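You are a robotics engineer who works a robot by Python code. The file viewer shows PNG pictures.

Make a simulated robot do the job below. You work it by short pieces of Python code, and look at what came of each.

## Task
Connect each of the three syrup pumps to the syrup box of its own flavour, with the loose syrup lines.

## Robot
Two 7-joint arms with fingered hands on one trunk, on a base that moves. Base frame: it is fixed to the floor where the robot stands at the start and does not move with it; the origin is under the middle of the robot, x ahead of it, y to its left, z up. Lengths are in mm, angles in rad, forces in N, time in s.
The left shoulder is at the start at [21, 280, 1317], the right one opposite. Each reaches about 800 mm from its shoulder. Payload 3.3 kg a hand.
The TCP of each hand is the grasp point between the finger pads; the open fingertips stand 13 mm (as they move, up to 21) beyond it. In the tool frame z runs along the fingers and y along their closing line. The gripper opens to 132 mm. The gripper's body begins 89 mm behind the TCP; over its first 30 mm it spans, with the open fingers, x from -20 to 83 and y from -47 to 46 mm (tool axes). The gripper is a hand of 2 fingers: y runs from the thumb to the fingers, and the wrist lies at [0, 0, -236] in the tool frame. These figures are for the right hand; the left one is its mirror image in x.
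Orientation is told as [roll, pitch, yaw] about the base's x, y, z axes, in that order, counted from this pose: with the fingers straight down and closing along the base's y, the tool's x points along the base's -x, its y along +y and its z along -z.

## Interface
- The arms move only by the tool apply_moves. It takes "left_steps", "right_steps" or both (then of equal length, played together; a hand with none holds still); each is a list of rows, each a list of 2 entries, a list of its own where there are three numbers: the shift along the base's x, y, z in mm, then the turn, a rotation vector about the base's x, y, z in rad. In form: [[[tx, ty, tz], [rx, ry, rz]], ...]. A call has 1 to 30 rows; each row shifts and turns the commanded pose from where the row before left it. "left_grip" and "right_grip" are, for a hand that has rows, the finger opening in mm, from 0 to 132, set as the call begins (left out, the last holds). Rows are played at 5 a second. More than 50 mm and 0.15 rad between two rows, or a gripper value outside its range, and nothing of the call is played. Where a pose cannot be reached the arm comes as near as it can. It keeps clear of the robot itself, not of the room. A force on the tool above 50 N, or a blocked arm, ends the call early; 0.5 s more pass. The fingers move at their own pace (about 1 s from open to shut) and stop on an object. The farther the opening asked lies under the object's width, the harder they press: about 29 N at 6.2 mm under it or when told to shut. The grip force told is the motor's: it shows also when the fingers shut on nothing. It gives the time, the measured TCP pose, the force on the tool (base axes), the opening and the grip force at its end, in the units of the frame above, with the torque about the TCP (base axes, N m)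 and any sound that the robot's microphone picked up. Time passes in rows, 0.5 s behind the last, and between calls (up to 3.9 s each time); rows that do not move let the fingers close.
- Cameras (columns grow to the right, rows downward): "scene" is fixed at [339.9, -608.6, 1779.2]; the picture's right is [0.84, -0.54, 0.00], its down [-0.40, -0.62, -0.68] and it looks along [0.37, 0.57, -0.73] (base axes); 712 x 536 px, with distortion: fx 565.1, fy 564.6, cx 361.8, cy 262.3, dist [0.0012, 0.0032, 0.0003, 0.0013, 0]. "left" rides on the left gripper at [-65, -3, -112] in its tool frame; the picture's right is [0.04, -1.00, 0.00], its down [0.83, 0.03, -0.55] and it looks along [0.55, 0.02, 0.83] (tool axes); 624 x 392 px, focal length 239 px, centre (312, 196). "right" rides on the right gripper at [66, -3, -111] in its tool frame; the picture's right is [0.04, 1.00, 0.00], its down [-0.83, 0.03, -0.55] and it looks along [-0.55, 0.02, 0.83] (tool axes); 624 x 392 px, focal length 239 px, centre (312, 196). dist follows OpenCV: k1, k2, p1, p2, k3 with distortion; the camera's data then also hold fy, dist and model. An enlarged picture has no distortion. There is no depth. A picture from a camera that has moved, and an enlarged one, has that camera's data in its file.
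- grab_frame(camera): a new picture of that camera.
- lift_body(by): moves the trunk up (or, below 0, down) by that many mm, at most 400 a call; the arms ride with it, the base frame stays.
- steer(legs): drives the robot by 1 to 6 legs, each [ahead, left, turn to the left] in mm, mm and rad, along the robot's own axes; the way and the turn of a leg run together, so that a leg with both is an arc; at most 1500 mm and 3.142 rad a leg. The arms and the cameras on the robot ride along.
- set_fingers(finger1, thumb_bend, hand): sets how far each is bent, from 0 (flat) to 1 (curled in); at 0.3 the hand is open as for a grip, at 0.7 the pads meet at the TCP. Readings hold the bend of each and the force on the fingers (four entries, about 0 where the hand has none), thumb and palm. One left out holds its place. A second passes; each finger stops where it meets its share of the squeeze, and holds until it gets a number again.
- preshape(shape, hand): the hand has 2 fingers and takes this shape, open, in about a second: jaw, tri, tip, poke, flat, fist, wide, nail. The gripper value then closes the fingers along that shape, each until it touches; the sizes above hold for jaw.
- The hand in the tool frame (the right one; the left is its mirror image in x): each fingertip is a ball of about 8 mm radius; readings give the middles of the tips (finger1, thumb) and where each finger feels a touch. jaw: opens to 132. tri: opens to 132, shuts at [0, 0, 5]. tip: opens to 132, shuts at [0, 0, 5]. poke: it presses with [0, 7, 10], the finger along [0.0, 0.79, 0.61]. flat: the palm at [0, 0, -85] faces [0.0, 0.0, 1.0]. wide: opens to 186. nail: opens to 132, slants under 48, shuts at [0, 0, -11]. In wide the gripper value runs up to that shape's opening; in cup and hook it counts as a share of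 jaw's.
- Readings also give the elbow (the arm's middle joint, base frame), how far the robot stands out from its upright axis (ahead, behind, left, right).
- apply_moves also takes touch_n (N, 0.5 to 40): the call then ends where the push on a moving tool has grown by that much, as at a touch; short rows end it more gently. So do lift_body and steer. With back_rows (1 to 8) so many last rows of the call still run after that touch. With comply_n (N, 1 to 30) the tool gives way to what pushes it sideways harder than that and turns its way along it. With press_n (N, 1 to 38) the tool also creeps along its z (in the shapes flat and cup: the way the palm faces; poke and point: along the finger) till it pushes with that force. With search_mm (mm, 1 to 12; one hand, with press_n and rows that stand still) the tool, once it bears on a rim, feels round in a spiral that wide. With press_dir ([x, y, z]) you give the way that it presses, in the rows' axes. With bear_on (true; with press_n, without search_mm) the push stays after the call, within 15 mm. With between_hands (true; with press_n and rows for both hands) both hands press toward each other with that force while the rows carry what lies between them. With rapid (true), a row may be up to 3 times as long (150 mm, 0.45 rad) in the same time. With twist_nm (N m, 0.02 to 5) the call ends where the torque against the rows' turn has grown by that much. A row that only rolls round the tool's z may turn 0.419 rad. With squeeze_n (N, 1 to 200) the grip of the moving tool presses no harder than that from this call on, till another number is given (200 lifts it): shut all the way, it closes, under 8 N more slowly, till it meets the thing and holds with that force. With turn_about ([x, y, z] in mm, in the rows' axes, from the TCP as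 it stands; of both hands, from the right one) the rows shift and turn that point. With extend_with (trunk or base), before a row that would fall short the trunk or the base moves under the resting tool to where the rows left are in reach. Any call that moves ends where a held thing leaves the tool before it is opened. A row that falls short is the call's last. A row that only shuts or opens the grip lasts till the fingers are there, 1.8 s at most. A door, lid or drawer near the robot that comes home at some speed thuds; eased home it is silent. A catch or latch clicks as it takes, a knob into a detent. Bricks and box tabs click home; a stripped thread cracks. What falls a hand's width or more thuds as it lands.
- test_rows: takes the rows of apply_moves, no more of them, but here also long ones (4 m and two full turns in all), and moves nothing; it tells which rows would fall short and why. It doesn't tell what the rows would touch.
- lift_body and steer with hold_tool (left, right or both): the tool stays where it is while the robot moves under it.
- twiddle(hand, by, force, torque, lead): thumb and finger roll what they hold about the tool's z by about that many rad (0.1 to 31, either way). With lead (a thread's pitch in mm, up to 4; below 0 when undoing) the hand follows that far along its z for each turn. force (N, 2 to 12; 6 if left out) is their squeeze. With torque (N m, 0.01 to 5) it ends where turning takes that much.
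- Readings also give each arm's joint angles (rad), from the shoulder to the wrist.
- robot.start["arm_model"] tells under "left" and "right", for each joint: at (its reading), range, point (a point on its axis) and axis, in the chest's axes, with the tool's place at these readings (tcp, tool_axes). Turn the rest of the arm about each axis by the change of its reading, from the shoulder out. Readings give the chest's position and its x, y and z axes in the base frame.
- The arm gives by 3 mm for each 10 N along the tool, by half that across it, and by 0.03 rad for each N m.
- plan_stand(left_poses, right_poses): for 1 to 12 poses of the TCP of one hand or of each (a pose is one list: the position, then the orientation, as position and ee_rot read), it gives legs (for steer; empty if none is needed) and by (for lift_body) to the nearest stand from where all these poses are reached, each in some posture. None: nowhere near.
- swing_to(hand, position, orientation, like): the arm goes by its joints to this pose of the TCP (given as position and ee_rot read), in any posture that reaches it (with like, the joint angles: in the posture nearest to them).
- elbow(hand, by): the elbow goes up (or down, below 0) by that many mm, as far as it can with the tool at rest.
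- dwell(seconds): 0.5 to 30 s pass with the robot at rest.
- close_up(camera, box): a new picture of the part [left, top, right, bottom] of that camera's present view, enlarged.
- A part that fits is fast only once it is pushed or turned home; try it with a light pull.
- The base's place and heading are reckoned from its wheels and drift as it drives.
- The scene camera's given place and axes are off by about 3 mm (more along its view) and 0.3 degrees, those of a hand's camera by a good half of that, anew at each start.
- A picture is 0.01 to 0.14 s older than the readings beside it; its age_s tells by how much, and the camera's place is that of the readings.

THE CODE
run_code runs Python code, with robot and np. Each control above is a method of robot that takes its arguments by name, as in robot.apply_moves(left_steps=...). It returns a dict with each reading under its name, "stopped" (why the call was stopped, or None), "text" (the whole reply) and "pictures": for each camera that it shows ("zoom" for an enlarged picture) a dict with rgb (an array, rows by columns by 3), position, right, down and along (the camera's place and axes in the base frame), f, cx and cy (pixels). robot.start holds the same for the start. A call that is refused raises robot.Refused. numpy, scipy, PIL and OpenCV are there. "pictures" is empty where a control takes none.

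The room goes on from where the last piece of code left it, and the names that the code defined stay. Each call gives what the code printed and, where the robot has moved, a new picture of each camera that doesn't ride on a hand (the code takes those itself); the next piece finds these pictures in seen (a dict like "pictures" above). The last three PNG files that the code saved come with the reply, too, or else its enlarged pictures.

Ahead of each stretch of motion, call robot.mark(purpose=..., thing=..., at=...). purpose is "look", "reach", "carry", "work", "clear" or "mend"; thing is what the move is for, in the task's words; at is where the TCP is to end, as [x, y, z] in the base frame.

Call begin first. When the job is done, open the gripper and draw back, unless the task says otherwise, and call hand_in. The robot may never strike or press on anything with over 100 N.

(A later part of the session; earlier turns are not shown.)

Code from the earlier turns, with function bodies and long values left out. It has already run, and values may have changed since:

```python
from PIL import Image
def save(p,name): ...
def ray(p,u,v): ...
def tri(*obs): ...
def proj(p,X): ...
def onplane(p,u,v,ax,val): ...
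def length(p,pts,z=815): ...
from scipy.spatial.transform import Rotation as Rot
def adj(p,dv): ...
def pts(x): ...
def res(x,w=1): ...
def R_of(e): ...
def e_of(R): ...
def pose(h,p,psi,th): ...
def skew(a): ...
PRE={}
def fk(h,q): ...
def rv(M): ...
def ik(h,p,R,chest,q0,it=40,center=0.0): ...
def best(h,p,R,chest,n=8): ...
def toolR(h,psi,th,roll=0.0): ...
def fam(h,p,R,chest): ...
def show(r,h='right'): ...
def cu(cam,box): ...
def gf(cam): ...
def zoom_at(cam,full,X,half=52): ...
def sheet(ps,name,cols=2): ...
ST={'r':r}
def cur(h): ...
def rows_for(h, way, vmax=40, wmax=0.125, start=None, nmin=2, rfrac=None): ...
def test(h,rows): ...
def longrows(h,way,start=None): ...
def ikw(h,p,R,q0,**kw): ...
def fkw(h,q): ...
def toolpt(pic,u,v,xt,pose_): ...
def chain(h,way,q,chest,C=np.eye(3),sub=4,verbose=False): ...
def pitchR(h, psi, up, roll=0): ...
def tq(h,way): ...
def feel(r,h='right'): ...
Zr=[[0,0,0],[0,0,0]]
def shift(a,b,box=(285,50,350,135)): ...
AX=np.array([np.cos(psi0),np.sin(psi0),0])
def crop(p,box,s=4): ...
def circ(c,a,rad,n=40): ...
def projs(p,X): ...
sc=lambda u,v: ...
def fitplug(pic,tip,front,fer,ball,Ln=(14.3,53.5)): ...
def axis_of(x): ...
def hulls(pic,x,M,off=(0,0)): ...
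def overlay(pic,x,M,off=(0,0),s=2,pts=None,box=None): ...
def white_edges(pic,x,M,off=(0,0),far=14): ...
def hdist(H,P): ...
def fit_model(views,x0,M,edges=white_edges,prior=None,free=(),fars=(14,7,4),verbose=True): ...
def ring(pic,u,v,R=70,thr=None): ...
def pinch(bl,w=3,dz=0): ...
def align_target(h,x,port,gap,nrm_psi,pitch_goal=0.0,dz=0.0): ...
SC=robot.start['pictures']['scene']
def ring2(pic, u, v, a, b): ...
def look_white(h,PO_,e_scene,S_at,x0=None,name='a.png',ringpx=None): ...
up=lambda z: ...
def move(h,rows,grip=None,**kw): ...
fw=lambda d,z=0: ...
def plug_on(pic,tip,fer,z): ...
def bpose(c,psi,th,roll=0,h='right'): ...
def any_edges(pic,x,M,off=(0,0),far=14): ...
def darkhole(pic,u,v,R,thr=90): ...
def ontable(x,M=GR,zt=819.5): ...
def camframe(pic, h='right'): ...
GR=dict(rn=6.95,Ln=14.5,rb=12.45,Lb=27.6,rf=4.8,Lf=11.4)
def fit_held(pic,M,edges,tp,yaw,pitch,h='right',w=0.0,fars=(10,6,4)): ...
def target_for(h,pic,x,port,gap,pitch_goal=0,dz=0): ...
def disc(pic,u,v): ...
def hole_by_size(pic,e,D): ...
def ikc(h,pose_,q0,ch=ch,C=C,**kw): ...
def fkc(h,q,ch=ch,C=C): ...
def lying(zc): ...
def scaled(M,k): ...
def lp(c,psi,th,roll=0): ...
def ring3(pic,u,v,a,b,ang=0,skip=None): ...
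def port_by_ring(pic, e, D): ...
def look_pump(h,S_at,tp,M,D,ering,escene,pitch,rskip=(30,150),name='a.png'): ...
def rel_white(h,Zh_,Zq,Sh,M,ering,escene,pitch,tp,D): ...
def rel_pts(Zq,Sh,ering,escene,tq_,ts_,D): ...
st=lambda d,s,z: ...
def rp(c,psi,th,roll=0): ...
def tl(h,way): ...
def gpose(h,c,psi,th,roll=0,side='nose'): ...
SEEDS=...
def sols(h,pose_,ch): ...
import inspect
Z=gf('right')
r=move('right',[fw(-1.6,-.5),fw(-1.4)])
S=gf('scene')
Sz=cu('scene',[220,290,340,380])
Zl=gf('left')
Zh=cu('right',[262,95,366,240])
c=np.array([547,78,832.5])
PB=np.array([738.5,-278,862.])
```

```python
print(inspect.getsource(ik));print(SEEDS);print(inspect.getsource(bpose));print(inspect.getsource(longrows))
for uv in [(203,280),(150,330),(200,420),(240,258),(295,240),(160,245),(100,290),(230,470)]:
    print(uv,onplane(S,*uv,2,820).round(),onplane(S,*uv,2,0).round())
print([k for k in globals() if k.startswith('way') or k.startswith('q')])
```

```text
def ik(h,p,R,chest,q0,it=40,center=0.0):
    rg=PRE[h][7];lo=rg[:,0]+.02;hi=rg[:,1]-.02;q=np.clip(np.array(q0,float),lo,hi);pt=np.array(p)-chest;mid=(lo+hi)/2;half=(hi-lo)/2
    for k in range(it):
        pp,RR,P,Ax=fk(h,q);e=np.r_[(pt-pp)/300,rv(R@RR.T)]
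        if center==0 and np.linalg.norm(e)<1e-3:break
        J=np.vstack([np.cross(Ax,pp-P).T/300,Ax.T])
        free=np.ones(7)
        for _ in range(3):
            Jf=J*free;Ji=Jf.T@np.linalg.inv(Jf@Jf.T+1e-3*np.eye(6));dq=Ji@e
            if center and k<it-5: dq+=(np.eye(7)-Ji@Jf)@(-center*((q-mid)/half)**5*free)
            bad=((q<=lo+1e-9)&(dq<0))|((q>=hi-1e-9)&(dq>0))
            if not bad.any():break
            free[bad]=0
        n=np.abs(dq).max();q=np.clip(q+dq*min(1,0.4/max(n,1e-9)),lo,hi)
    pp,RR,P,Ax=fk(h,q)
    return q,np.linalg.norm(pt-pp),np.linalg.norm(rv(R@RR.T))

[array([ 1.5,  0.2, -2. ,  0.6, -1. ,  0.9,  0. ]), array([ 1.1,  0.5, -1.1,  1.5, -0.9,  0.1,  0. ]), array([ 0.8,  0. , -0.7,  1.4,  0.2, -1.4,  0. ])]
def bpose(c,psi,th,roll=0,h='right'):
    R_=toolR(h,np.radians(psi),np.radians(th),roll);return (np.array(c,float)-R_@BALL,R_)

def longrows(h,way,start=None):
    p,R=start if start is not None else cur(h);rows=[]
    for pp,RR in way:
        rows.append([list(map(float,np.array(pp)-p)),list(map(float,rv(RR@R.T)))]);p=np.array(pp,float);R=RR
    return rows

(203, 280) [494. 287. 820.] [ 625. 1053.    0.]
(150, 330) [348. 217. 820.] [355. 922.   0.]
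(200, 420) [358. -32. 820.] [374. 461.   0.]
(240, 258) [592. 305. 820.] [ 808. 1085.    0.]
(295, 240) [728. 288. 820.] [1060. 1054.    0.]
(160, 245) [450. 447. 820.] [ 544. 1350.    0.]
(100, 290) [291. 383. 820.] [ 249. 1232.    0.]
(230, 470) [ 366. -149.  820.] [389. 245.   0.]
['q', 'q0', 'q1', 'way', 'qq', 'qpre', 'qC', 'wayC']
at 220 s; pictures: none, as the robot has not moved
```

```python
def ikc(pose_,ch,q0,h='right',it=30,center=0.3):
    C=Rot.from_euler('y',0.028+(1200-ch[2])*0.00033).as_matrix()
    q,ep,er=ik(h,C.T@(pose_[0]-ch),C.T@pose_[1],np.zeros(3),q0,it=it,center=center)
    rg=PRE[h][7];m=min(np.min(np.minimum(q-rg[:,0],rg[:,1]-q)),q[3]-.25)-(ep/50+er*3)
    P=fk(h,q)[2]@C.T+ch
    return q,m,P
def pathC(c,th0):
    return [rp(c,185,th0),rp((560,40,833),220,th0*.6),rp((570,-20,833),260,8),rp((580,-80,833),300,10),rp((595,-140,833),335,15),rp((605,-190,833),357.7,25),rp((610,-200,833),357.7,60),rp((660,-276,860),357.7,45),rp(PB-AX*17,357.7,35)]
qn=np.array(ST['r']['right_joint angles'])
for ch in [(173,120,1199),(173,160,1199),(173,160,1280)]:
  ch=np.array(ch,float)
  print('chest',ch)
  for s in SEEDS+[np.array([2.4,-.2,-2.4,1.1,-1.2,1.4,0]),qn]:
    for j7 in(-2,2):
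        s=s.copy();s[6]=j7;W=pathC(c,10)
        q,m,P=ikc(W[0],ch,s,it=60)
        if m<0:continue
        ms=[m];q0_=q.copy();el=P[3]
        for w in W[1:]:q,m,P=ikc(w,ch,q);ms.append(m)
        print(q0_.round(2),el.round(),'->',q.round(2),P[3].round(),np.round(ms,2))
```

```text
chest [ 173.  120. 1199.]
[ 1.67 -0.25 -2.1   0.99 -1.2   0.52  1.19] [ 466.  -65. 1205.] -> [ 1.54  0.93 -1.83  1.53 -0.75 -0.37 -2.6 ] [ 384. -378. 1181.] [ 0.15  0.25  0.24  0.24  0.26  0.37 -0.66  0.25  0.4 ]
[ 1.67 -0.25 -2.1   0.99 -1.2   0.52  1.19] [ 466.  -65. 1205.] -> [ 1.54  0.93 -1.83  1.53 -0.75 -0.37 -2.6 ] [ 384. -378. 1181.] [ 0.15  0.25  0.24  0.24  0.26  0.37 -0.66  0.25  0.4 ]
[ 1.67 -0.25 -2.1   0.99 -1.2   0.52  1.19] [ 466.  -65. 1205.] -> [ 1.54  0.93 -1.83  1.53 -0.75 -0.37 -2.6 ] [ 384. -378. 1181.] [ 0.15  0.25  0.24  0.24  0.26  0.37 -0.66  0.25  0.4 ]
[ 1.67 -0.25 -2.1   0.99 -1.2   0.52  1.19] [ 466.  -65. 1205.] -> [ 1.54  0.93 -1.83  1.53 -0.75 -0.37 -2.6 ] [ 384. -378. 1181.] [ 0.15  0.25  0.24  0.24  0.26  0.37 -0.66  0.25  0.4 ]
[ 1.67 -0.25 -2.1   0.99 -1.2   0.52  1.19] [ 466.  -65. 1205.] -> [ 1.54  0.93 -1.83  1.53 -0.75 -0.37 -2.6 ] [ 384. -378. 1181.] [ 0.15  0.25  0.24  0.24  0.26  0.37 -0.66  0.25  0.4 ]
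[ 1.67 -0.25 -2.1   0.99 -1.2   0.52  1.19] [ 466.  -65. 1205.] -> [ 1.54  0.93 -1.83  1.53 -0.75 -0.37 -2.6 ] [ 384. -378. 1181.] [ 0.15  0.25  0.24  0.24  0.26  0.37 -0.66  0.25  0.4 ]
chest [ 173.  160. 1199.]
[ 1.68 -0.09 -2.07  1.17 -1.2   0.43  1.2 ] [ 477.  -69. 1211.] -> [ 1.56  0.99 -1.88  1.47 -0.69 -0.28 -2.69] [ 371. -349. 1184.] [ 0.27  0.26  0.24  0.24  0.26  0.41 -0.73  0.16  0.31]
[ 1.68 -0.09 -2.07  1.17 -1.2   0.43  1.2 ] [ 477.  -69. 1211.] -> [ 1.56  0.99 -1.88  1.47 -0.69 -0.28 -2.69] [ 371. -349. 1184.] [ 0.27  0.26  0.24  0.24  0.26  0.41 -0.73  0.16  0.31]
[ 1.68 -0.09 -2.07  1.17 -1.2   0.43  1.2 ] [ 477.  -69. 1211.] -> [ 1.56  0.99 -1.88  1.47 -0.69 -0.28 -2.69] [ 371. -349. 1184.] [ 0.27  0.26  0.24  0.24  0.26  0.41 -0.73  0.16  0.31]
[ 1.68 -0.09 -2.07  1.17 -1.2   0.43  1.2 ] [ 477.  -69. 1211.] -> [ 1.56  0.99 -1.88  1.47 -0.69 -0.28 -2.69] [ 371. -349. 1184.] [ 0.27  0.26  0.24  0.24  0.26  0.41 -0.73  0.16  0.31]
[ 1.68 -0.09 -2.07  1.17 -1.2   0.43  1.2 ] [ 477.  -69. 1211.] -> [ 1.56  0.99 -1.88  1.47 -0.69 -0.28 -2.69] [ 371. -349. 1184.] [ 0.27  0.26  0.24  0.24  0.26  0.41 -0.73  0.16  0.31]
[ 1.68 -0.09 -2.07  1.17 -1.2   0.43  1.2 ] [ 477.  -69. 1211.] -> [ 1.56  0.99 -1.88  1.47 -0.69 -0.28 -2.69] [ 371. -349. 1184.] [ 0.27  0.26  0.24  0.24  0.26  0.41 -0.73  0.16  0.31]
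chest [ 173.  160. 1280.]
[ 1.39 -0.16 -2.03  0.86 -1.23  0.28  0.99] [ 466.  -49. 1219.] -> [ 1.38  0.88 -2.02  1.3  -0.42 -0.25 -2.71] [ 388. -329. 1230.] [ 0.24  0.24  0.23  0.25  0.33  0.51 -0.67  0.09  0.3 ]
[ 1.39 -0.16 -2.03  0.86 -1.23  0.28  0.99] [ 466.  -49. 1219.] -> [ 1.38  0.88 -2.02  1.3  -0.42 -0.25 -2.71] [ 388. -329. 1230.] [ 0.24  0.24  0.23  0.25  0.33  0.51 -0.67  0.09  0.3 ]
[ 1.39 -0.16 -2.03  0.86 -1.23  0.28  0.99] [ 466.  -49. 1219.] -> [ 1.38  0.88 -2.02  1.3  -0.42 -0.25 -2.71] [ 388. -329. 1230.] [ 0.24  0.24  0.23  0.25  0.33  0.51 -0.67  0.09  0.3 ]
[ 1.39 -0.16 -2.03  0.86 -1.23  0.28  0.99] [ 466.  -49. 1219.] -> [ 1.38  0.88 -2.02  1.3  -0.42 -0.25 -2.71] [ 388. -329. 1230.] [ 0.24  0.24  0.23  0.25  0.33  0.51 -0.67  0.09  0.3 ]
[ 0.52 -0.25 -0.48  1.17  0.32 -1.92 -1.44] [ 349.  -35. 1051.] -> [ 1.38  0.88 -2.02  1.3  -0.42 -0.25 -2.71] [ 388. -329. 1230.] [ 0.09  0.09  0.07  0.09 -0.33  0.42 -0.67  0.09  0.3 ]
[ 1.39 -0.16 -2.03  0.86 -1.23  0.28  0.99] [ 466.  -49. 1219.] -> [ 1.38  0.88 -2.02  1.3  -0.42 -0.25 -2.71] [ 388. -329. 1230.] [ 0.24  0.24  0.23  0.25  0.33  0.51 -0.67  0.09  0.3 ]
[ 1.39 -0.16 -2.03  0.86 -1.23  0.28  0.99] [ 466.  -49. 1219.] -> [ 1.38  0.88 -2.02  1.3  -0.42 -0.25 -2.71] [ 388. -329. 1230.] [ 0.24  0.24  0.23  0.25  0.33  0.51 -0.67  0.09  0.3 ]
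[ 0.52 -0.25 -0.47  1.18  0.31 -1.92 -1.43] [ 349.  -35. 1051.] -> [ 1.38  0.88 -2.02  1.3  -0.42 -0.25 -2.71] [ 388. -329. 1230.] [ 0.09  0.09  0.07  0.09 -0.33  0.42 -0.67  0.09  0.3 ]
at 220 s; pictures: none, as the robot has not moved
```

```python
def bestq(pose_,ch,q0):
    best=None
    for dq in [0,np.r_[.5,0,-.4,0,0,.5,.5],np.r_[1,0,-.7,0,0,1,1]]:
        q,m,P=ikc(pose_,ch,q0+dq,it=50,center=0.6)
        if abs(q[6]-q0[6])<1.6 and (best is None or m>best[1]):best=(q,m,P)
    return best if best else (q0,-9,P)
for cy,cz in [(0,1199),(100,1199),(130,1199),(130,1150),(130,1260)]:
    ch=np.array([173,cy,cz],float);print('chest',ch)
    for th in(0,10):
        q,m,P=bestq(rp(c,185,th),ch,np.array([1.67,-.25,-2.1,.99,-1.2,.52,1.19]));print('  grasp',th,q.round(2),round(m,2))
    for cc,th in [((600,40,833),60),((600,-30,833),60),((610,-120,833),60),((610,-120,833),50),((640,-200,850),45),(PB-AX*45,35),(PB-AX*45,42),(PB-AX*17,35),(PB-AX*17,42)]:
        q,m,P=bestq(rp(cc,357.7,th),ch,np.array([1.8,.5,-2.2,1.5,-.75,.2,-2.2]));print('  ',np.round(cc),th,q.round(2),round(m,2),P[3].round())
```

```text
chest [ 173.    0. 1199.]
  grasp 0 [ 1.38 -0.38 -1.52  0.73 -1.45 -0.15  1.02] -0.95
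  grasp 10 [ 1.79 -0.38 -2.26  1.13 -0.85  0.69  1.58] -1.67
   [600  40 833] 60 [ 0.98 -0.23 -1.69  1.34 -0.88 -1.64 -2.12] 0.17 [ 414. -187. 1037.]
   [600 -30 833] 60 [ 1.41 -0.38 -2.27  1.47 -1.45 -1.04 -0.93] -0.56 [ 444. -152. 1134.]
   [ 610 -120  833] 60 [ 1.05  0.3  -1.73  1.88 -0.94 -1.65 -2.03] 0.35 [ 431. -340. 1046.]
   [ 610 -120  833] 50 [ 1.57 -0.13 -2.27  1.85 -1.44 -0.97 -0.86] 0.03 [ 475. -222. 1173.]
   [ 640 -200  850] 45 [ 1.44  0.47 -1.86  1.96 -1.21 -1.05 -1.68] 0.26 [ 456. -389. 1149.]
   [ 694. -276.  862.] 35 [ 1.5   0.7  -1.75  1.73 -1.   -0.63 -2.21] 0.47 [ 428. -448. 1172.]
   [ 694. -276.  862.] 42 [ 1.42  0.76 -1.72  1.82 -0.87 -0.81 -2.29] 0.6 [ 415. -461. 1154.]
   [ 722. -277.  862.] 35 [ 1.52  0.65 -1.77  1.59 -0.94 -0.55 -2.29] 0.53 [ 436. -436. 1175.]
   [ 722. -277.  862.] 42 [ 1.46  0.71 -1.77  1.69 -0.8  -0.73 -2.35] 0.65 [ 425. -450. 1161.]
chest [ 173.  100. 1199.]
  grasp 0 [ 1.67 -0.2  -1.97  1.23 -1.2   0.2   1.37] 0.2
  grasp 10 [ 1.67 -0.34 -2.16  0.89 -1.18  0.59  1.19] 0.06
   [600  40 833] 60 [ 1.5  -0.38 -2.39  1.61 -1.45 -0.98 -0.75] -0.52 [ 449.  -54. 1154.]
   [600 -30 833] 60 [ 1.03  0.34 -1.73  1.93 -0.93 -1.69 -2.03] 0.32 [ 426. -251. 1042.]
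   [ 610 -120  833] 60 [ 1.35  0.44 -2.15  2.04 -1.05 -1.54 -1.55] 0.41 [ 451. -283. 1118.]
   [ 610 -120  833] 50 [ 1.21  0.64 -1.78  2.09 -0.97 -1.33 -2.  ] 0.43 [ 419. -332. 1100.]
   [ 640 -200  850] 45 [ 1.28  0.95 -1.72  2.06 -0.68 -0.99 -2.43] 0.45 [ 370. -402. 1136.]
   [ 694. -276.  862.] 35 [ 1.49  0.97 -1.75  1.7  -0.82 -0.49 -2.53] 0.47 [ 374. -406. 1174.]
   [ 694. -276.  862.] 42 [ 1.42  1.04 -1.77  1.8  -0.62 -0.62 -2.62] 0.38 [ 357. -418. 1164.]
   [ 722. -277.  862.] 35 [ 1.54  0.89 -1.82  1.56 -0.78 -0.41 -2.55] 0.45 [ 392. -390. 1180.]
   [ 722. -277.  862.] 42 [ 1.48  0.96 -1.84  1.66 -0.59 -0.55 -2.62] 0.38 [ 376. -404. 1170.]
chest [ 173.  130. 1199.]
  grasp 0 [ 1.68 -0.09 -1.98  1.36 -1.18  0.17  1.38] 0.28
  grasp 10 [ 1.67 -0.21 -2.09  1.04 -1.2   0.49  1.19] 0.19
   [600  40 833] 60 [ 0.98  0.22 -1.67  1.83 -0.92 -1.71 -2.1 ] 0.29 [ 424. -187. 1029.]
   [600 -30 833] 60 [ 1.09  0.41 -1.81  1.99 -0.96 -1.66 -1.94] 0.35 [ 429. -243. 1059.]
   [ 610 -120  833] 60 [ 1.48  0.37 -2.38  2.06 -1.12 -1.5  -1.27] 0.19 [ 464. -238. 1147.]
   [ 610 -120  833] 50 [ 1.48  0.68 -2.19  2.13 -0.53 -1.26 -2.14] 0.37 [ 426. -317. 1154.]
   [ 640 -200  850] 45 [ 1.27  1.06 -1.73  2.06 -0.55 -0.92 -2.59] 0.42 [ 346. -391. 1141.]
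   [ 694. -276.  862.] 35 [ 1.5   1.03 -1.77  1.66 -0.77 -0.43 -2.61] 0.39 [ 361. -387. 1177.]
   [ 694. -276.  862.] 42 [ 1.43  1.1  -1.78  1.76 -0.57 -0.55 -2.7 ] 0.3 [ 342. -398. 1167.]
   [ 722. -277.  862.] 35 [ 1.55  0.95 -1.85  1.52 -0.73 -0.35 -2.62] 0.38 [ 381. -371. 1183.]
   [ 722. -277.  862.] 42 [ 1.49  1.02 -1.86  1.63 -0.55 -0.48 -2.69] 0.32 [ 363. -385. 1172.]
chest [ 173.  130. 1150.]
  grasp 0 [ 1.85 -0.08 -1.99  1.45 -1.17  0.29  1.45] 0.3
  grasp 10 [ 1.84 -0.19 -2.1   1.15 -1.18  0.6   1.26] 0.21
   [600  40 833] 60 [ 1.8   0.5  -2.2   1.5  -0.75  0.2  -2.2 ] -9 [ 452.  -25. 1174.]
   [600 -30 833] 60 [ 1.8   0.5  -2.2   1.5  -0.75  0.2  -2.2 ] -9 [ 452.  -28. 1189.]
   [ 610 -120  833] 60 [ 1.39  0.67 -1.96  2.23 -1.09 -1.51 -1.73] 0.28 [ 425. -312. 1086.]
   [ 610 -120  833] 50 [ 1.63  0.54 -2.09  2.24 -1.35 -1.16 -1.33] 0.12 [ 452. -279. 1140.]
   [ 640 -200  850] 45 [ 1.36  1.07 -1.56  2.15 -0.94 -0.88 -2.33] 0.37 [ 350. -392. 1109.]
   [ 694. -276.  862.] 35 [ 1.63  1.05 -1.73  1.72 -0.94 -0.39 -2.54] 0.46 [ 357. -390. 1149.]
   [ 694. -276.  862.] 42 [ 1.52  1.14 -1.67  1.83 -0.79 -0.53 -2.61] 0.39 [ 336. -403. 1134.]
   [ 722. -277.  862.] 35 [ 1.67  0.97 -1.8   1.57 -0.89 -0.32 -2.58] 0.43 [ 376. -376. 1155.]
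   [ 722. -277.  862.] 42 [ 1.59  1.06 -1.76  1.69 -0.74 -0.46 -2.63] 0.37 [ 356. -391. 1140.]
chest [ 173.  130. 1260.]
  grasp 0 [ 1.45 -0.11 -1.93  1.19 -1.21  0.01  1.23] 0.26
  grasp 10 [ 1.46 -0.27 -2.09  0.8  -1.22  0.4   1.04] 0.13
   [600  40 833] 60 [ 1.07  0.06 -2.04  1.6  -0.9  -1.56 -1.76] 0.44 [ 439. -143. 1108.]
   [600 -30 833] 60 [ 1.18  0.18 -2.21  1.75 -0.94 -1.55 -1.55] 0.35 [ 451. -181. 1134.]
   [ 610 -120  833] 60 [ 1.34  0.16 -2.55  1.83 -1.15 -1.5  -1.02] -0.22 [ 466. -182. 1170.]
   [ 610 -120  833] 50 [ 1.43  0.51 -2.55  1.94  0.08 -1.23 -2.39] 0.02 [ 445. -280. 1199.]
   [ 640 -200  850] 45 [ 1.26  0.96 -2.04  1.9  -0.12 -0.89 -2.76] 0.25 [ 363. -375. 1190.]
   [ 694. -276.  862.] 35 [ 1.38  0.97 -1.89  1.55 -0.54 -0.43 -2.67] 0.33 [ 371. -375. 1215.]
   [ 694. -276.  862.] 42 [ 1.33  1.02 -1.95  1.63 -0.31 -0.53 -2.76] 0.25 [ 357. -385. 1208.]
   [ 722. -277.  862.] 35 [ 1.42  0.88 -1.95  1.4  -0.53 -0.34 -2.66] 0.34 [ 391. -358. 1218.]
   [ 722. -277.  862.] 42 [ 1.37  0.93 -1.99  1.49 -0.32 -0.45 -2.72] 0.28 [ 377. -369. 1210.]
at 220 s; pictures: none, as the robot has not moved
```

```python
wayR=[rp((815,-45,1106),-2.3,57),rp((705,-45,1100),25,45),rp((625,-50,1025),85,24),rp((572,-52,965),145,9),rp((550,-52,940),183,3)]
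rows=tq('right',wayR)
q=qn.copy();ch=np.array([173,0,1199.])
p,R=cur('right')
for i,(d,w) in enumerate(rows):
    p=p+d;R=Rot.from_rotvec(w).as_matrix()@R
    q,m,P=ikc((p,R),ch,q,it=12,center=0.15)
    if i%2==0 or i==len(rows)-1:print(i,p.round(),q.round(2),round(m,2),P[3].round())
```

```text
30 right hand would fall short: row 7, 9, 10, 11, 12, 13, 14, 15, 16, 17, 18, 19, 20, 21, 22, 23, 24, 25, 26, 27, 28, 29 (row 7: the arm would meet the robot's body; short by 13.0 mm and 0.122 rad; another posture of the arm reaches 
0 [ 832.  -46. 1094.] [ 1.19 -0.25 -0.75  1.04  0.47 -1.34  1.92] 0.15 [ 452. -190. 1108.]
2 [ 776.  -45. 1108.] [ 1.09 -0.17 -0.72  1.43  0.48 -1.59  1.76] 0.23 [ 448. -213. 1081.]
4 [ 721.  -46. 1105.] [ 0.98 -0.2  -0.55  1.68  0.45 -1.8   1.48] 0.2 [ 433. -209. 1055.]
6 [ 690.  -47. 1100.] [ 0.94 -0.26 -0.42  1.75  0.5  -1.96  1.14] 0.05 [ 427. -196. 1051.]
8 [ 669.  -49. 1087.] [ 0.87 -0.38 -0.2   1.74  0.27 -1.99  0.96] -0.37 [ 408. -167. 1043.]
10 [ 652.  -50. 1067.] [ 0.86 -0.38 -0.2   1.64  0.42 -1.99  0.61] -0.94 [ 407. -167. 1041.]
12 [ 639.  -51. 1047.] [ 0.91 -0.38 -0.19  1.45  0.53 -1.99  0.28] -1.45 [ 414. -168. 1050.]
14 [ 625.  -52. 1029.] [ 1.66 -0.38  0.04  0.09  1.45 -1.99 -0.97] -1.22 [ 457. -174. 1246.]
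16 [ 611.  -52. 1014.] [ 1.64 -0.38  0.02  0.05  1.45 -1.99 -1.22] -1.33 [ 458. -173. 1239.]
18 [ 599.  -52. 1000.] [ 1.59 -0.38 -0.02  0.05  1.45 -1.99 -1.46] -1.53 [ 459. -172. 1226.]
20 [587. -52. 986.] [ 1.55 -0.38 -0.08  0.05  1.45 -1.99 -1.7 ] -1.83 [ 460. -171. 1214.]
22 [576. -52. 974.] [ 1.51 -0.38 -0.14  0.05  1.45 -1.99 -1.94] -2.17 [ 459. -169. 1204.]
24 [567. -52. 963.] [ 1.48 -0.38 -0.18  0.05  1.45 -1.99 -2.18] -2.45 [ 459. -168. 1197.]
26 [558. -52. 953.] [ 1.47 -0.38 -0.21  0.05  1.45 -1.99 -2.42] -2.69 [ 459. -167. 1192.]
28 [552. -52. 946.] [ 1.45 -0.38 -0.24  0.05  1.45 -1.99 -2.64] -2.89 [ 458. -166. 1189.]
29 [550. -52. 945.] [ 1.45 -0.38 -0.24  0.05  1.45 -1.99 -2.68] -2.94 [ 458. -166. 1188.]
at 220 s; pictures: scene
```

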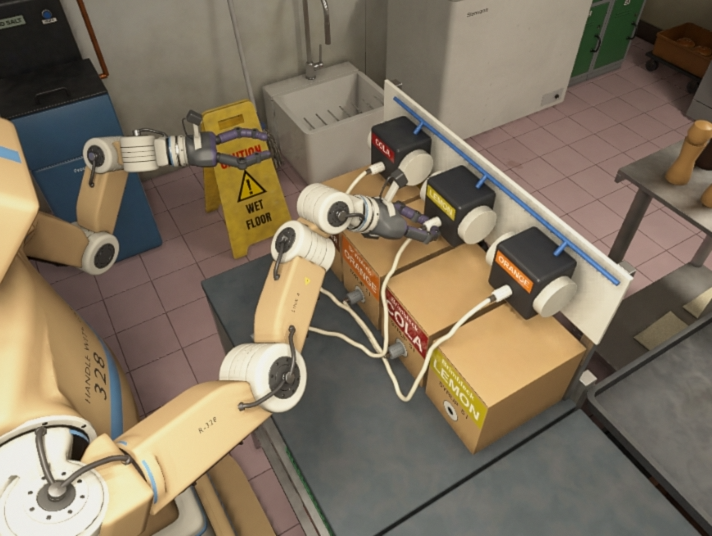

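```python
ch=np.array([173,0,1199.])
def simswing(qa,qb,n=10):
    for t in np.linspace(0,1,n+1):
        q=qa+(qb-qa)*t;p,R,P,A=fkw('right',q)
        cam=p+R@np.array([66,-3,-111.]);wr=p+R@np.array([0,0,-236.])
        print(round(t,1),'tcp',p.round(),'z',R[:,2].round(2),'cam',cam.round(),'wrist',wr.round(),'elb',P[3].round())
wayR=[rp((815,-45,1106),-2.3,58),rp((700,-55,1115),15,62)]
rows=tq('right',wayR)
q=qn.copy();p,R=cur('right')
for d,w in rows:
    p=p+d;R=Rot.from_rotvec(w).as_matrix()@R;q,m,P=ikc((p,R),ch,q,it=12,center=0.1)
qa=q;print(qa.round(2),m)
pre=rp((550,-52,940),183,3)
qb,m,P=ikc(pre,ch,np.array([1.9,-.2,-2.1,1.2,-1.2,.5,1.4]),it=60,center=.5);print(qb.round(2),m)
simswing(qa,qb)
```

```text
6 every row is in reach
[ 0.94  0.05 -0.86  1.98  0.61 -1.69  1.7 ] 0.3186125885681588
[ 2.   -0.1  -2.02  1.4  -1.16  0.53  1.46] 0.29907218884378206
0.0 tcp [ 696.  -58. 1117.] z [ 0.85  0.23 -0.47] cam [ 631.  -72. 1228.] wrist [ 495. -112. 1229.] elb [ 431. -276. 1036.]
0.1 tcp [ 704.   -1. 1176.] z [ 0.92  0.3  -0.24] cam [ 609.   -7. 1263.] wrist [ 486.  -71. 1233.] elb [ 446. -269. 1061.]
0.2 tcp [ 687.   70. 1216.] z [ 0.89  0.45 -0.06] cam [ 572.   58. 1274.] wrist [ 477.  -36. 1229.] elb [ 458. -263. 1086.]
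0.3 tcp [ 650.  143. 1226.] z [0.77 0.64 0.03] cam [ 529.  114. 1258.] wrist [ 469.   -8. 1218.] elb [ 467. -257. 1113.]
0.4 tcp [ 606.  201. 1201.] z [ 0.59  0.81 -0.01] cam [ 489.  150. 1218.] wrist [ 466.   11. 1202.] elb [ 474. -252. 1140.]
0.5 tcp [ 566.  233. 1145.] z [ 0.41  0.9  -0.17] cam [ 461.  161. 1163.] wrist [ 470.   21. 1184.] elb [ 478. -247. 1167.]
0.6 tcp [ 540.  229. 1073.] z [ 0.25  0.88 -0.4 ] cam [ 448.  145. 1105.] wrist [ 480.   22. 1168.] elb [ 479. -242. 1195.]
0.7 tcp [ 532.  189. 1003.] z [ 0.15  0.74 -0.65] cam [ 451.  106. 1059.] wrist [ 497.   14. 1157.] elb [ 477. -238. 1223.]
0.8 tcp [537. 119. 953.] z [ 0.08  0.52 -0.85] cam [ 464.   52. 1035.] wrist [ 518.   -3. 1154.] elb [ 473. -234. 1250.]
0.9 tcp [546.  33. 933.] z [ 0.02  0.25 -0.97] cam [ 479.   -7. 1036.] wrist [ 541.  -25. 1161.] elb [ 467. -230. 1277.]
1.0 tcp [550. -54. 945.] z [-0.05 -0.   -1.  ] cam [ 491.  -59. 1059.] wrist [ 563.  -53. 1181.] elb [ 458. -227. 1303.]
at 220 s; pictures: scene
```

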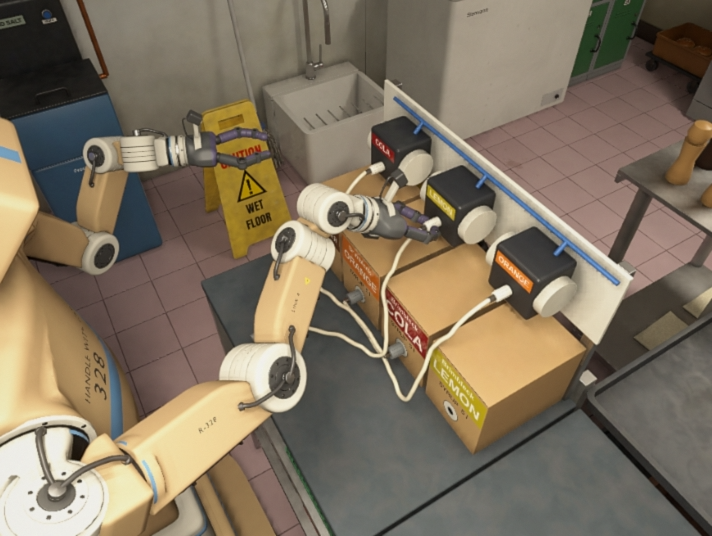

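```python
cands={
'a':[rp((815,-45,1106),-2.3,59),rp((715,-70,1090),22,68),rp((625,-105,1015),62,62),rp((578,-100,960),110,36),rp((556,-72,940),158,12),rp((550,-52,935),183,3)],
'b':[rp((815,-45,1106),-2.3,59),rp((715,-75,1090),25,62),rp((630,-115,1020),68,50),rp((578,-105,965),120,26),rp((550,-52,935),183,3)],
'c':[rp((815,-45,1106),-2.3,59),rp((715,-65,1090),30,62),rp((630,-85,1020),75,52),rp((578,-80,965),125,26),rp((550,-52,935),183,3)]}
for k,w in cands.items():
    print(k);tl('right',w);rows=rows_for('right',w,vmax=42,wmax=0.135);print(len(rows))
    if len(rows)<=30:print(robot.test_rows(right_steps=rows)['text'][:300])
```

```text
a
right hand would fall short: row 2, 3, 4, 5, 6 (row 2: the arm would meet the robot's body; short by 3.0 mm and 0.017 rad; another posture of the arm reaches the last pose; with extend_with the robot looks for a place from which the rows are in reach)
29
right hand would fall short: row 6, 7, 8, 9, 10, 11, 12, 13, 14, 15, 16, 17, 18, 19, 20, 21, 22, 23, 24, 25, 26, 27, 28, 29 (row 6: the arm would meet the robot's body; short by 23.0 mm and 0.122 rad; another posture of the arm reaches the last pose; with extend_with the robot looks for a place from
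b
right hand would fall short: row 2, 3, 4, 5 (row 2: the arm would meet the robot's body; short by 14.0 mm and 0.052 rad; another posture of the arm reaches the last pose; with extend_with the robot looks for a place from which the rows are in reach)
28
right hand would fall short: row 5, 9, 10, 11, 12, 13, 14, 15, 16, 17, 18, 19, 20, 21, 22, 23, 24, 25, 26, 27, 28 (row 5: the arm would meet the robot's body; short by 4.0 mm and 0.017 rad; another posture of the arm reaches the last pose; with extend_with the robot looks for a place from which the 
c
right hand would fall short: row 2, 3, 4, 5 (row 2: the arm would meet the robot's body; short by 29.0 mm and 0.157 rad; another posture of the arm reaches the last pose; with extend_with the robot looks for a place from which the rows are in reach)
28
right hand would fall short: row 5, 9, 10, 11, 12, 13, 14, 15, 16, 17, 18, 19, 20, 21, 22, 23, 24, 25, 26, 27, 28 (row 5: the arm would meet the robot's body; short by 5.0 mm and 0.017 rad; another posture of the arm reaches the last pose; with extend_with the robot looks for a place from which the
at 220 s; pictures: scene
```

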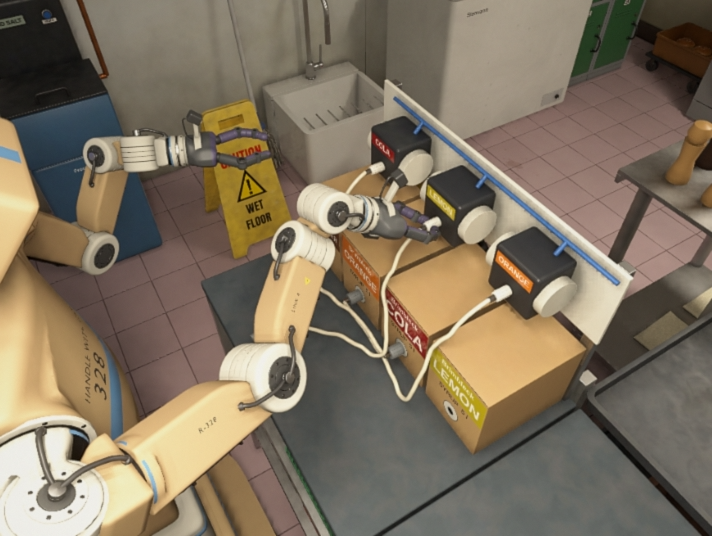

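```python
cands={
'a':[rp((812,-45,1100),-2.3,64),rp((715,-70,1075),20,86),rp((622,-115,995),58,80),rp((578,-110,950),100,48),rp((556,-75,935),150,16),rp((550,-52,935),183,3)],
'b':[rp((812,-45,1104),-2.3,62),rp((715,-90,1085),15,78),rp((622,-140,1005),55,72),rp((578,-120,955),105,42),rp((556,-75,935),152,15),rp((550,-52,935),183,3)],
'c':[rp((812,-45,1104),-2.3,62),rp((715,-110,1090),12,72),rp((622,-170,1015),50,62),rp((578,-140,960),105,36),rp((556,-80,935),152,13),rp((550,-52,935),183,3)],
'd':[rp((812,-45,1104),-2.3,64),rp((720,-70,1085),25,84),rp((630,-90,1010),65,80),rp((580,-80,955),105,50),rp((556,-60,935),150,18),rp((550,-52,935),183,3)]}
for k,w in cands.items():
    print(k);tl('right',w);rows=rows_for('right',w,vmax=42,wmax=0.14);print(len(rows))
    print(robot.test_rows(right_steps=rows[:30])['text'][:200])
```

```text
a
every row is in reach
30
every row is in reach
right fingertips at the last pose, as now bent (base frame): [[546.0, -38.0, 934.0], [547.0, -65.0, 935.0]]
b
every row is in reach
29
every row is in reach
right fingertips at the last pose, as now bent (base frame): [[546.0, -38.0, 934.0], [547.0, -65.0, 935.0]]
c
right hand would fall short: row 3, 4, 5, 6 (row 3: the arm would meet the robot's body; short by 113.0 mm and 0.576 rad; another posture of the arm reaches the last pose; with extend_with the robot looks for a place from which the rows are in reach)
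28
right hand would fall short: row 6, 10, 11, 12, 13, 14, 15, 16, 17, 18, 19, 20, 21, 22, 23, 24, 25, 26, 27, 28 (row 6: the arm would meet the robot's body; short by 24.0 mm and 0.105 rad; another post
d
every row is in reach
29
every row is in reach
right fingertips at the last pose, as now bent (base frame): [[545.0, -38.0, 934.0], [547.0, -65.0, 935.0]]
at 220 s; pictures: scene
```

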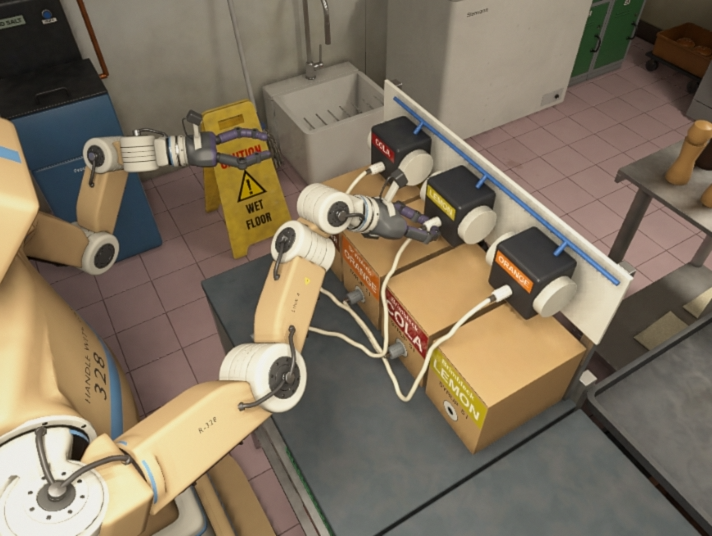

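```python
w=cands['d']
for wm in (0.14,0.143,0.146,0.15,0.155):
    rows=rows_for('right',w,vmax=42,wmax=wm)
    if len(rows)<=28:break
print(len(rows))
robot.mark(purpose='clear',thing='white plug at the lemon pump',at=[812,-45,1104])
if len(rows)<=28:
    rows=[Zr,Zr]+rows;test('right',rows)
    r=move('right',rows,grip=40)
else:
    r=move('right',[Zr,Zr]+rows[:2],grip=40)
    robot.mark(purpose='reach',thing='grey plug of the lemon line',at=[550,-52,940])
    r=move('right',rows[2:])
Z=gf('right');S=gf('scene');save(Z,'/tmp/a.png');save(cu('scene',[200,270,400,420]),'/tmp/b.png')
```

```text
29
t 223.4 stopped None pos [800.9, -46.4, 1107.5] rot [0.001, 1.123, 3.118] F [0.5, 0.5, -0.3] T [0.0, -0.01, -0.03] w 41.4 gf 0.0 tips [[0.1, 28.0, 4.0], [0.2, -29.3, 3.6]] q [1.131, -0.113, -0.976, 1.36, 0.674, -1.426, 1.892] elbow [451.8, -226.8, 1084.3]
t 229.4 stopped None pos [546.9, -50.9, 939.9] rot [0.003, 0.051, 0.056] F [-0.2, -0.4, 0.1] T [0.03, 0.04, -0.03] w 41.4 gf 0.1 tips [[0.1, 28.0, 4.0], [0.2, -29.3, 3.6]] q [2.009, -0.089, -2.009, 1.447, -1.147, 0.513, 1.485] elbow [456.6, -228.8, 1298.6]
at 229 s; pictures: scene, a.png, b.png
```

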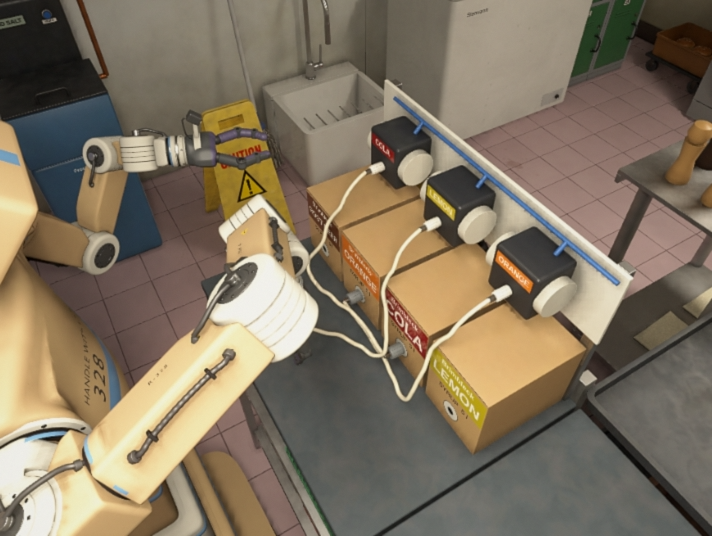

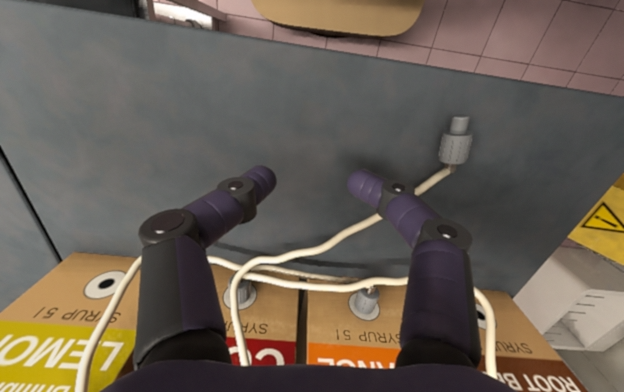

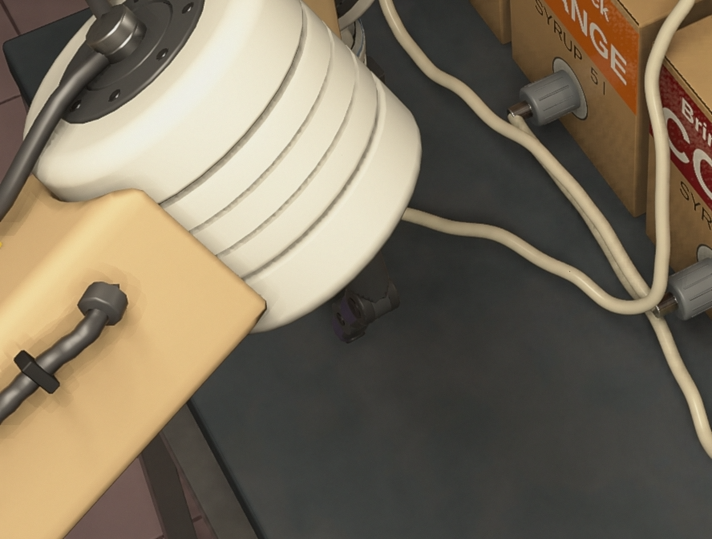

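```python
Zg=cu('right',[400,100,510,190]);save(Zg,'/tmp/a.png')
Zp=cu('right',[60,250,170,320]);save(Zp,'/tmp/b.png')
Sp=zoom_at('scene',SC,PB,half=60);save(Sp,'/tmp/c.png')
print(GR)
```

```text
{'rn': 6.95, 'Ln': 14.5, 'rb': 12.45, 'Lb': 27.6, 'rf': 4.8, 'Lf': 11.4}
at 229 s; pictures: a.png, b.png, c.png
```

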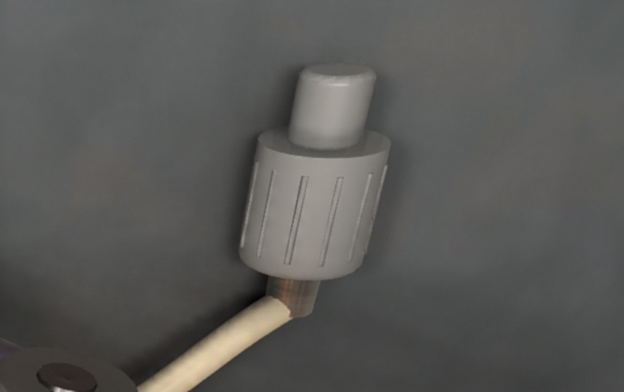

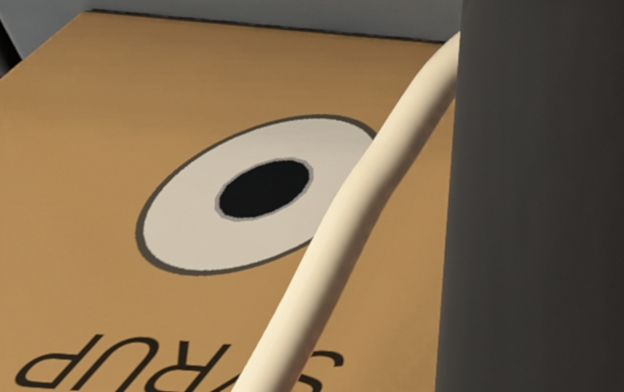

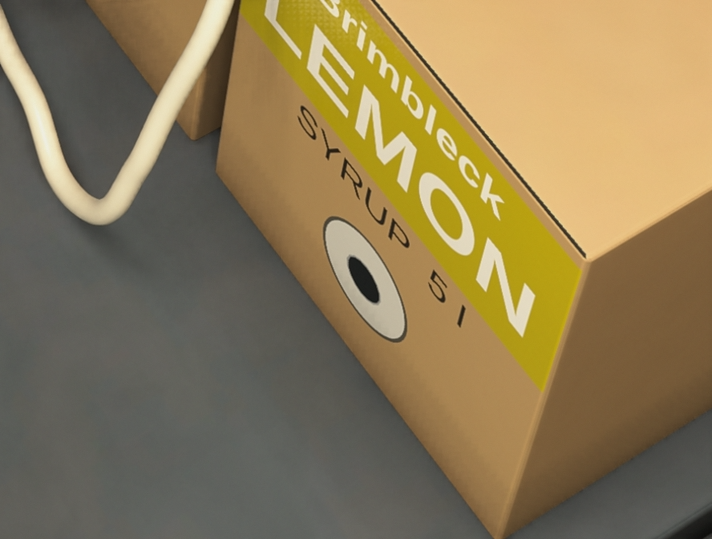

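```python
a,d,L,hd=plug_on(Zg,(339,73),(293,304),832.5);print(a,d,L,hd,'grasp',a-d*30)
e1=darkhole(Zp,265,188,60,thr=60);e2=darkhole(Sp,364,279,35,thr=70);print(e1,e2)
print(tri((Zp,*e1[0]),(Sp,*e2[0])));print(onplane(Zp,*e1[0],2,862),onplane(Sp,*e2[0],2,862))
hose=[onplane(Z,*uv,2,z) for uv,z in [((450,170),830),((415,192),828),((378,218),830),((330,245),838),((285,259),848),((250,265),860),((234,295),900)]]
print(np.round(hose))
print(ST['r']['text'][-420:])
```

```text
[521.75  81.43 832.5 ] [-0.98 -0.21  0.  ] 52.704527620045766 -167.96472178890994 grasp [551.09  87.69 832.5 ]
((263.7381591796875, 188.7459716796875), (45.59696960449219, 94.11417388916016), 67.18572998046875) ((363.2534484863281, 279.67047119140625), (16.801786422729492, 50.74691390991211), 149.8682098388672)
(array([ 741.52, -279.79,  860.73]), [2.8, 2.8])
[ 743.72 -278.63  862.  ] [ 738.28 -281.99  862.  ]
[[ 575.   94.  830.]
 [ 604.   67.  828.]
 [ 641.   34.  830.]
 [ 680.  -17.  838.]
 [ 698.  -69.  848.]
 [ 699. -108.  860.]
 [ 699. -115.  900.]]
 angles: [2.009, -0.089, -2.009, 1.447, -1.147, 0.513, 1.485]
right_elbow: [456.6, -228.8, 1298.6]
right joints allow a turn about the tool's z of: [1.571, -2.618]
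trunk travel left (down, up): [-481.0, 280.0]
robot x, y, heading: [162.5, -0.8, 0.001]
stands out: [556.0, 301.0, 497.0, 335.0]
chest position: [172.8, 1.4, 1197.4]
chest axes: [[0.9996, -0.0026, -0.0286], [0.0025, 1.0, -0.0014], [0.0286, 0.0014, 0.9996]]
at 229 s; pictures: none, as the robot has not moved
```

```python
robot.mark(purpose='reach',thing='grey plug of the lemon line',at=[548,88,940])
r=robot.steer(legs=[[0,139,0]]);ST['r']=r;show(r,'right');print(r['text'][-330:])
Z=gf('right');save(Z,'/tmp/a.png')
Zg=zoom_at('right',Z,np.array([548,87,832.5]),half=62);save(Zg,'/tmp/b.png')
```

```text
t 231.3 stopped None pos [548.6, 86.7, 939.5] rot [0.002, 0.053, 0.057] F [0.1, -0.6, -0.1] T [0.0, -0.03, -0.01] w 41.4 gf 0.0 tips [[0.1, 28.0, 4.0], [0.2, -29.3, 3.6]] q [2.009, -0.087, -2.009, 1.449, -1.148, 0.513, 1.487] elbow [454.5, -92.9, 1300.2]
2.009, 1.449, -1.148, 0.513, 1.487]
right_elbow: [454.5, -92.9, 1300.2]
trunk travel left (down, up): [-478.0, 283.0]
robot x, y, heading: [160.4, 137.3, -0.0]
stands out: [556.0, 301.0, 497.0, 335.0]
chest position: [172.2, 139.3, 1196.0]
chest axes: [[0.9996, -0.0014, -0.0286], [0.0014, 1.0, -0.0012], [0.0286, 0.0012, 0.9996]]
at 231 s; pictures: scene, a.png, b.png
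```

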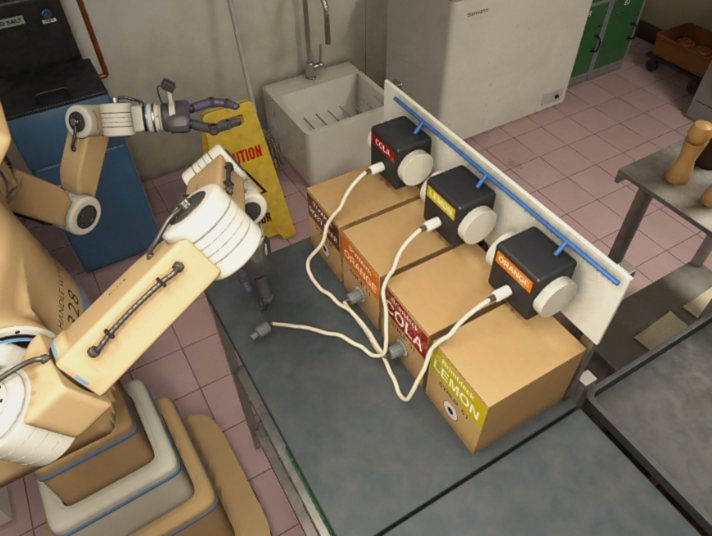

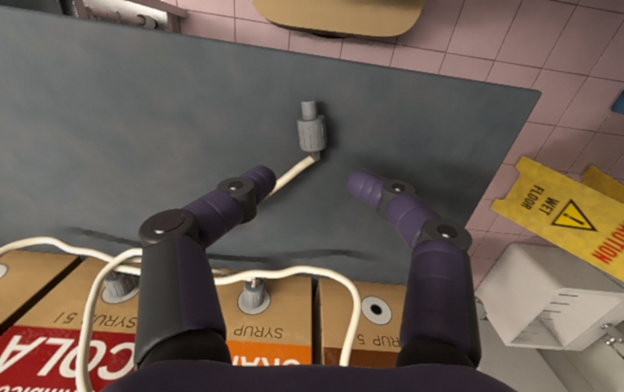

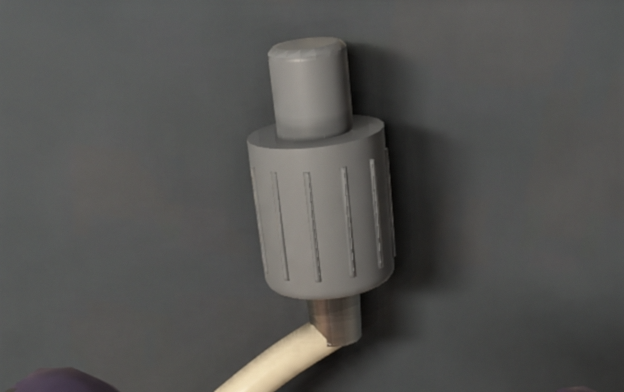

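```python
a,d,L,hd=plug_on(Zg,(307,47),(337,334),832.5);print(a,d,L,hd,'grasp',a-d*30)
x,_,E=fit_model([(Zg,(0,0))],np.r_[a,np.radians(hd),0],GR,edges=any_edges,fars=(8,5,3));print(x[:3]-axis_of(x)*30)
Image.fromarray(overlay(Zg,x,GR,s=1)).save('/tmp/a.png')
hd=hd%360;cg=a-d*30.5
def pathC(cg,hd,th0):
    return [rp(cg,hd,th0),rp((562,55,834),225,th0),rp((572,10,834),265,5),rp((585,-35,834),305,8),rp((597,-70,834),340,14),rp((603,-90,834),357.7,25),rp((606,-100,836),357.7,45),rp((608,-110,838),357.7,60),rp((615,-200,850),357.7,50),rp((650,-272,860),357.7,42),rp(PB-AX*40,357.7,36),rp(PB-AX*12,357.7,36)]
for th0 in (0,5,10):tl('right',pathC(cg,hd,th0))
```

```text
[522.15  83.83 832.5 ] [-0.98 -0.2   0.  ] 53.325490434789664 -168.42607171747912 grasp [551.54  89.85 832.5 ]
tip [521.25  83.59 834.29] yaw,pitch [-168.24   -1.38] med res 0.45 216 {}
[550.61  89.7  835.01]
right hand would fall short: row 9, 10, 11, 12 (row 9: joint 3 at its end (1 is at the shoulder); short by 67.0 mm and 0.122 rad; another posture of the arm reaches the last pose; with extend_with the robot looks for a place from which the rows are in reach)
right hand would fall short: row 9, 10, 11, 12 (row 9: joint 3, 5 at its end (1 is at the shoulder); short by 65.0 mm and 0.122 rad; another posture of the arm reaches the last pose; with extend_with the robot looks for a place from which the rows are in reach)
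right hand would fall short: row 9, 10, 11, 12 (row 9: joint 3 at its end (1 is at the shoulder); short by 67.0 mm and 0.122 rad; another posture of the arm reaches the last pose; with extend_with the robot looks for a place from which the rows are in reach)
at 231 s; pictures: scene, a.png
```

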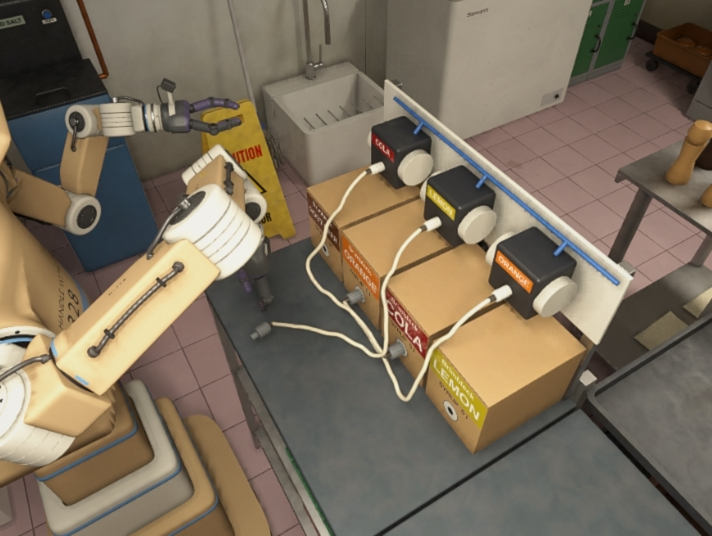

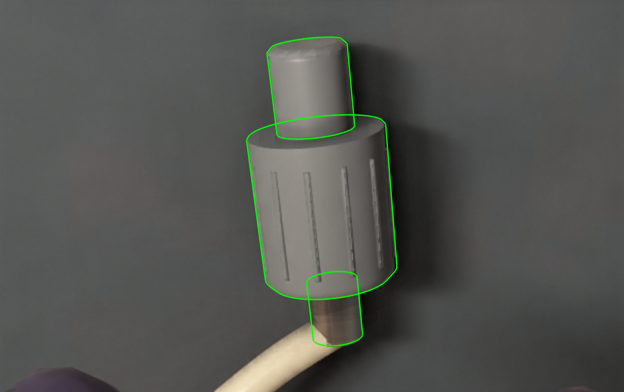

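```python
def tlq(way):
    t=robot.test_rows(right_steps=longrows('right',way))['text'];return t.split('\n')[0][:130]
def pathV(cl,hl,thl,th0=5,thm=42):
    cl=np.array(cl,float);f=lambda t:np.r_[cg[:2]+(cl[:2]-cg[:2])*t,834]
    return [rp(cg,hd,th0),rp(f(.25),hd+(hl-hd)*.27,th0),rp(f(.5),hd+(hl-hd)*.55,6),rp(f(.75),hd+(hl-hd)*.82,10),rp(f(.92),hl,22),rp(cl,hl,thl),
            rp((np.r_[cl[:2],845]+[650,-272,860])/2,(hl+357.7)/2,thm),rp((650,-272,860),357.7,38),rp(PB-AX*40,357.7,36),rp(PB-AX*12,357.7,36)]
for cl in [(608,-40,838),(608,-110,838),(615,-170,838),(620,-230,838),(630,-270,838)]:
    for hl in (330,345,357.7):
        for thl in (60,):
            print(cl,hl,thl,tlq(pathV(cl,hl,thl)))
```

```text
(608, -40, 838) 330 60 right hand would fall short: row 6 (row 6: the arm would meet the robot's body; short by 4.0 mm and 0.262 rad; another posture of 
(608, -40, 838) 345 60 right hand would fall short: row 6 (row 6: the arm would meet the robot's body; short by 2.0 mm and 0.14 rad; another posture of t
(608, -40, 838) 357.7 60 right hand would fall short: row 6 (row 6: joint 3, 5 at its end (1 is at the shoulder); short by 1.0 mm and 0.105 rad; another po
(608, -110, 838) 330 60 right hand would fall short: row 6, 7 (row 6: joint 3, 5 at its end (1 is at the shoulder); short by 3.0 mm and 0.122 rad; another
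(608, -110, 838) 345 60 right hand would fall short: row 6 (row 6: joint 3, 5 at its end (1 is at the shoulder); short by 4.0 mm and 0.14 rad; another pos
(608, -110, 838) 357.7 60 right hand would fall short: row 7, 8, 9, 10 (row 7: joint 3 at its end (1 is at the shoulder); short by 68.0 mm and 0.244 rad; an
(615, -170, 838) 330 60 right hand would fall short: row 6 (row 6: joint 3, 5 at its end (1 is at the shoulder); short by 4.0 mm and 0.122 rad; another po
(615, -170, 838) 345 60 right hand would fall short: row 6, 7 (row 6: joint 3, 5 at its end (1 is at the shoulder); short by 2.0 mm and 0.105 rad; another
(615, -170, 838) 357.7 60 right hand would fall short: row 6 (row 6: joint 3, 7 at its end (1 is at the shoulder); short by 3.0 mm and 0.122 rad; another po
(620, -230, 838) 330 60 right hand would fall short: row 6 (row 6: joint 3, 5 at its end (1 is at the shoulder); short by 3.0 mm and 0.087 rad; another po
(620, -230, 838) 345 60 right hand would fall short: row 6 (row 6: joint 3 at its end (1 is at the shoulder); short by 4.0 mm and 0.105 rad; another postu
(620, -230, 838) 357.7 60 right hand would fall short: row 6 (row 6: joint 3, 7 at its end (1 is at the shoulder); short by 4.0 mm and 0.122 rad; another po
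(630, -270, 838) 330 60 every row is in reach
(630, -270, 838) 345 60 every row is in reach
(630, -270, 838) 357.7 60 right hand would fall short: row 6 (row 6: joint 3, 7 at its end (1 is at the shoulder); short by 5.0 mm and 0.122 rad; another po
at 231 s; pictures: scene
```

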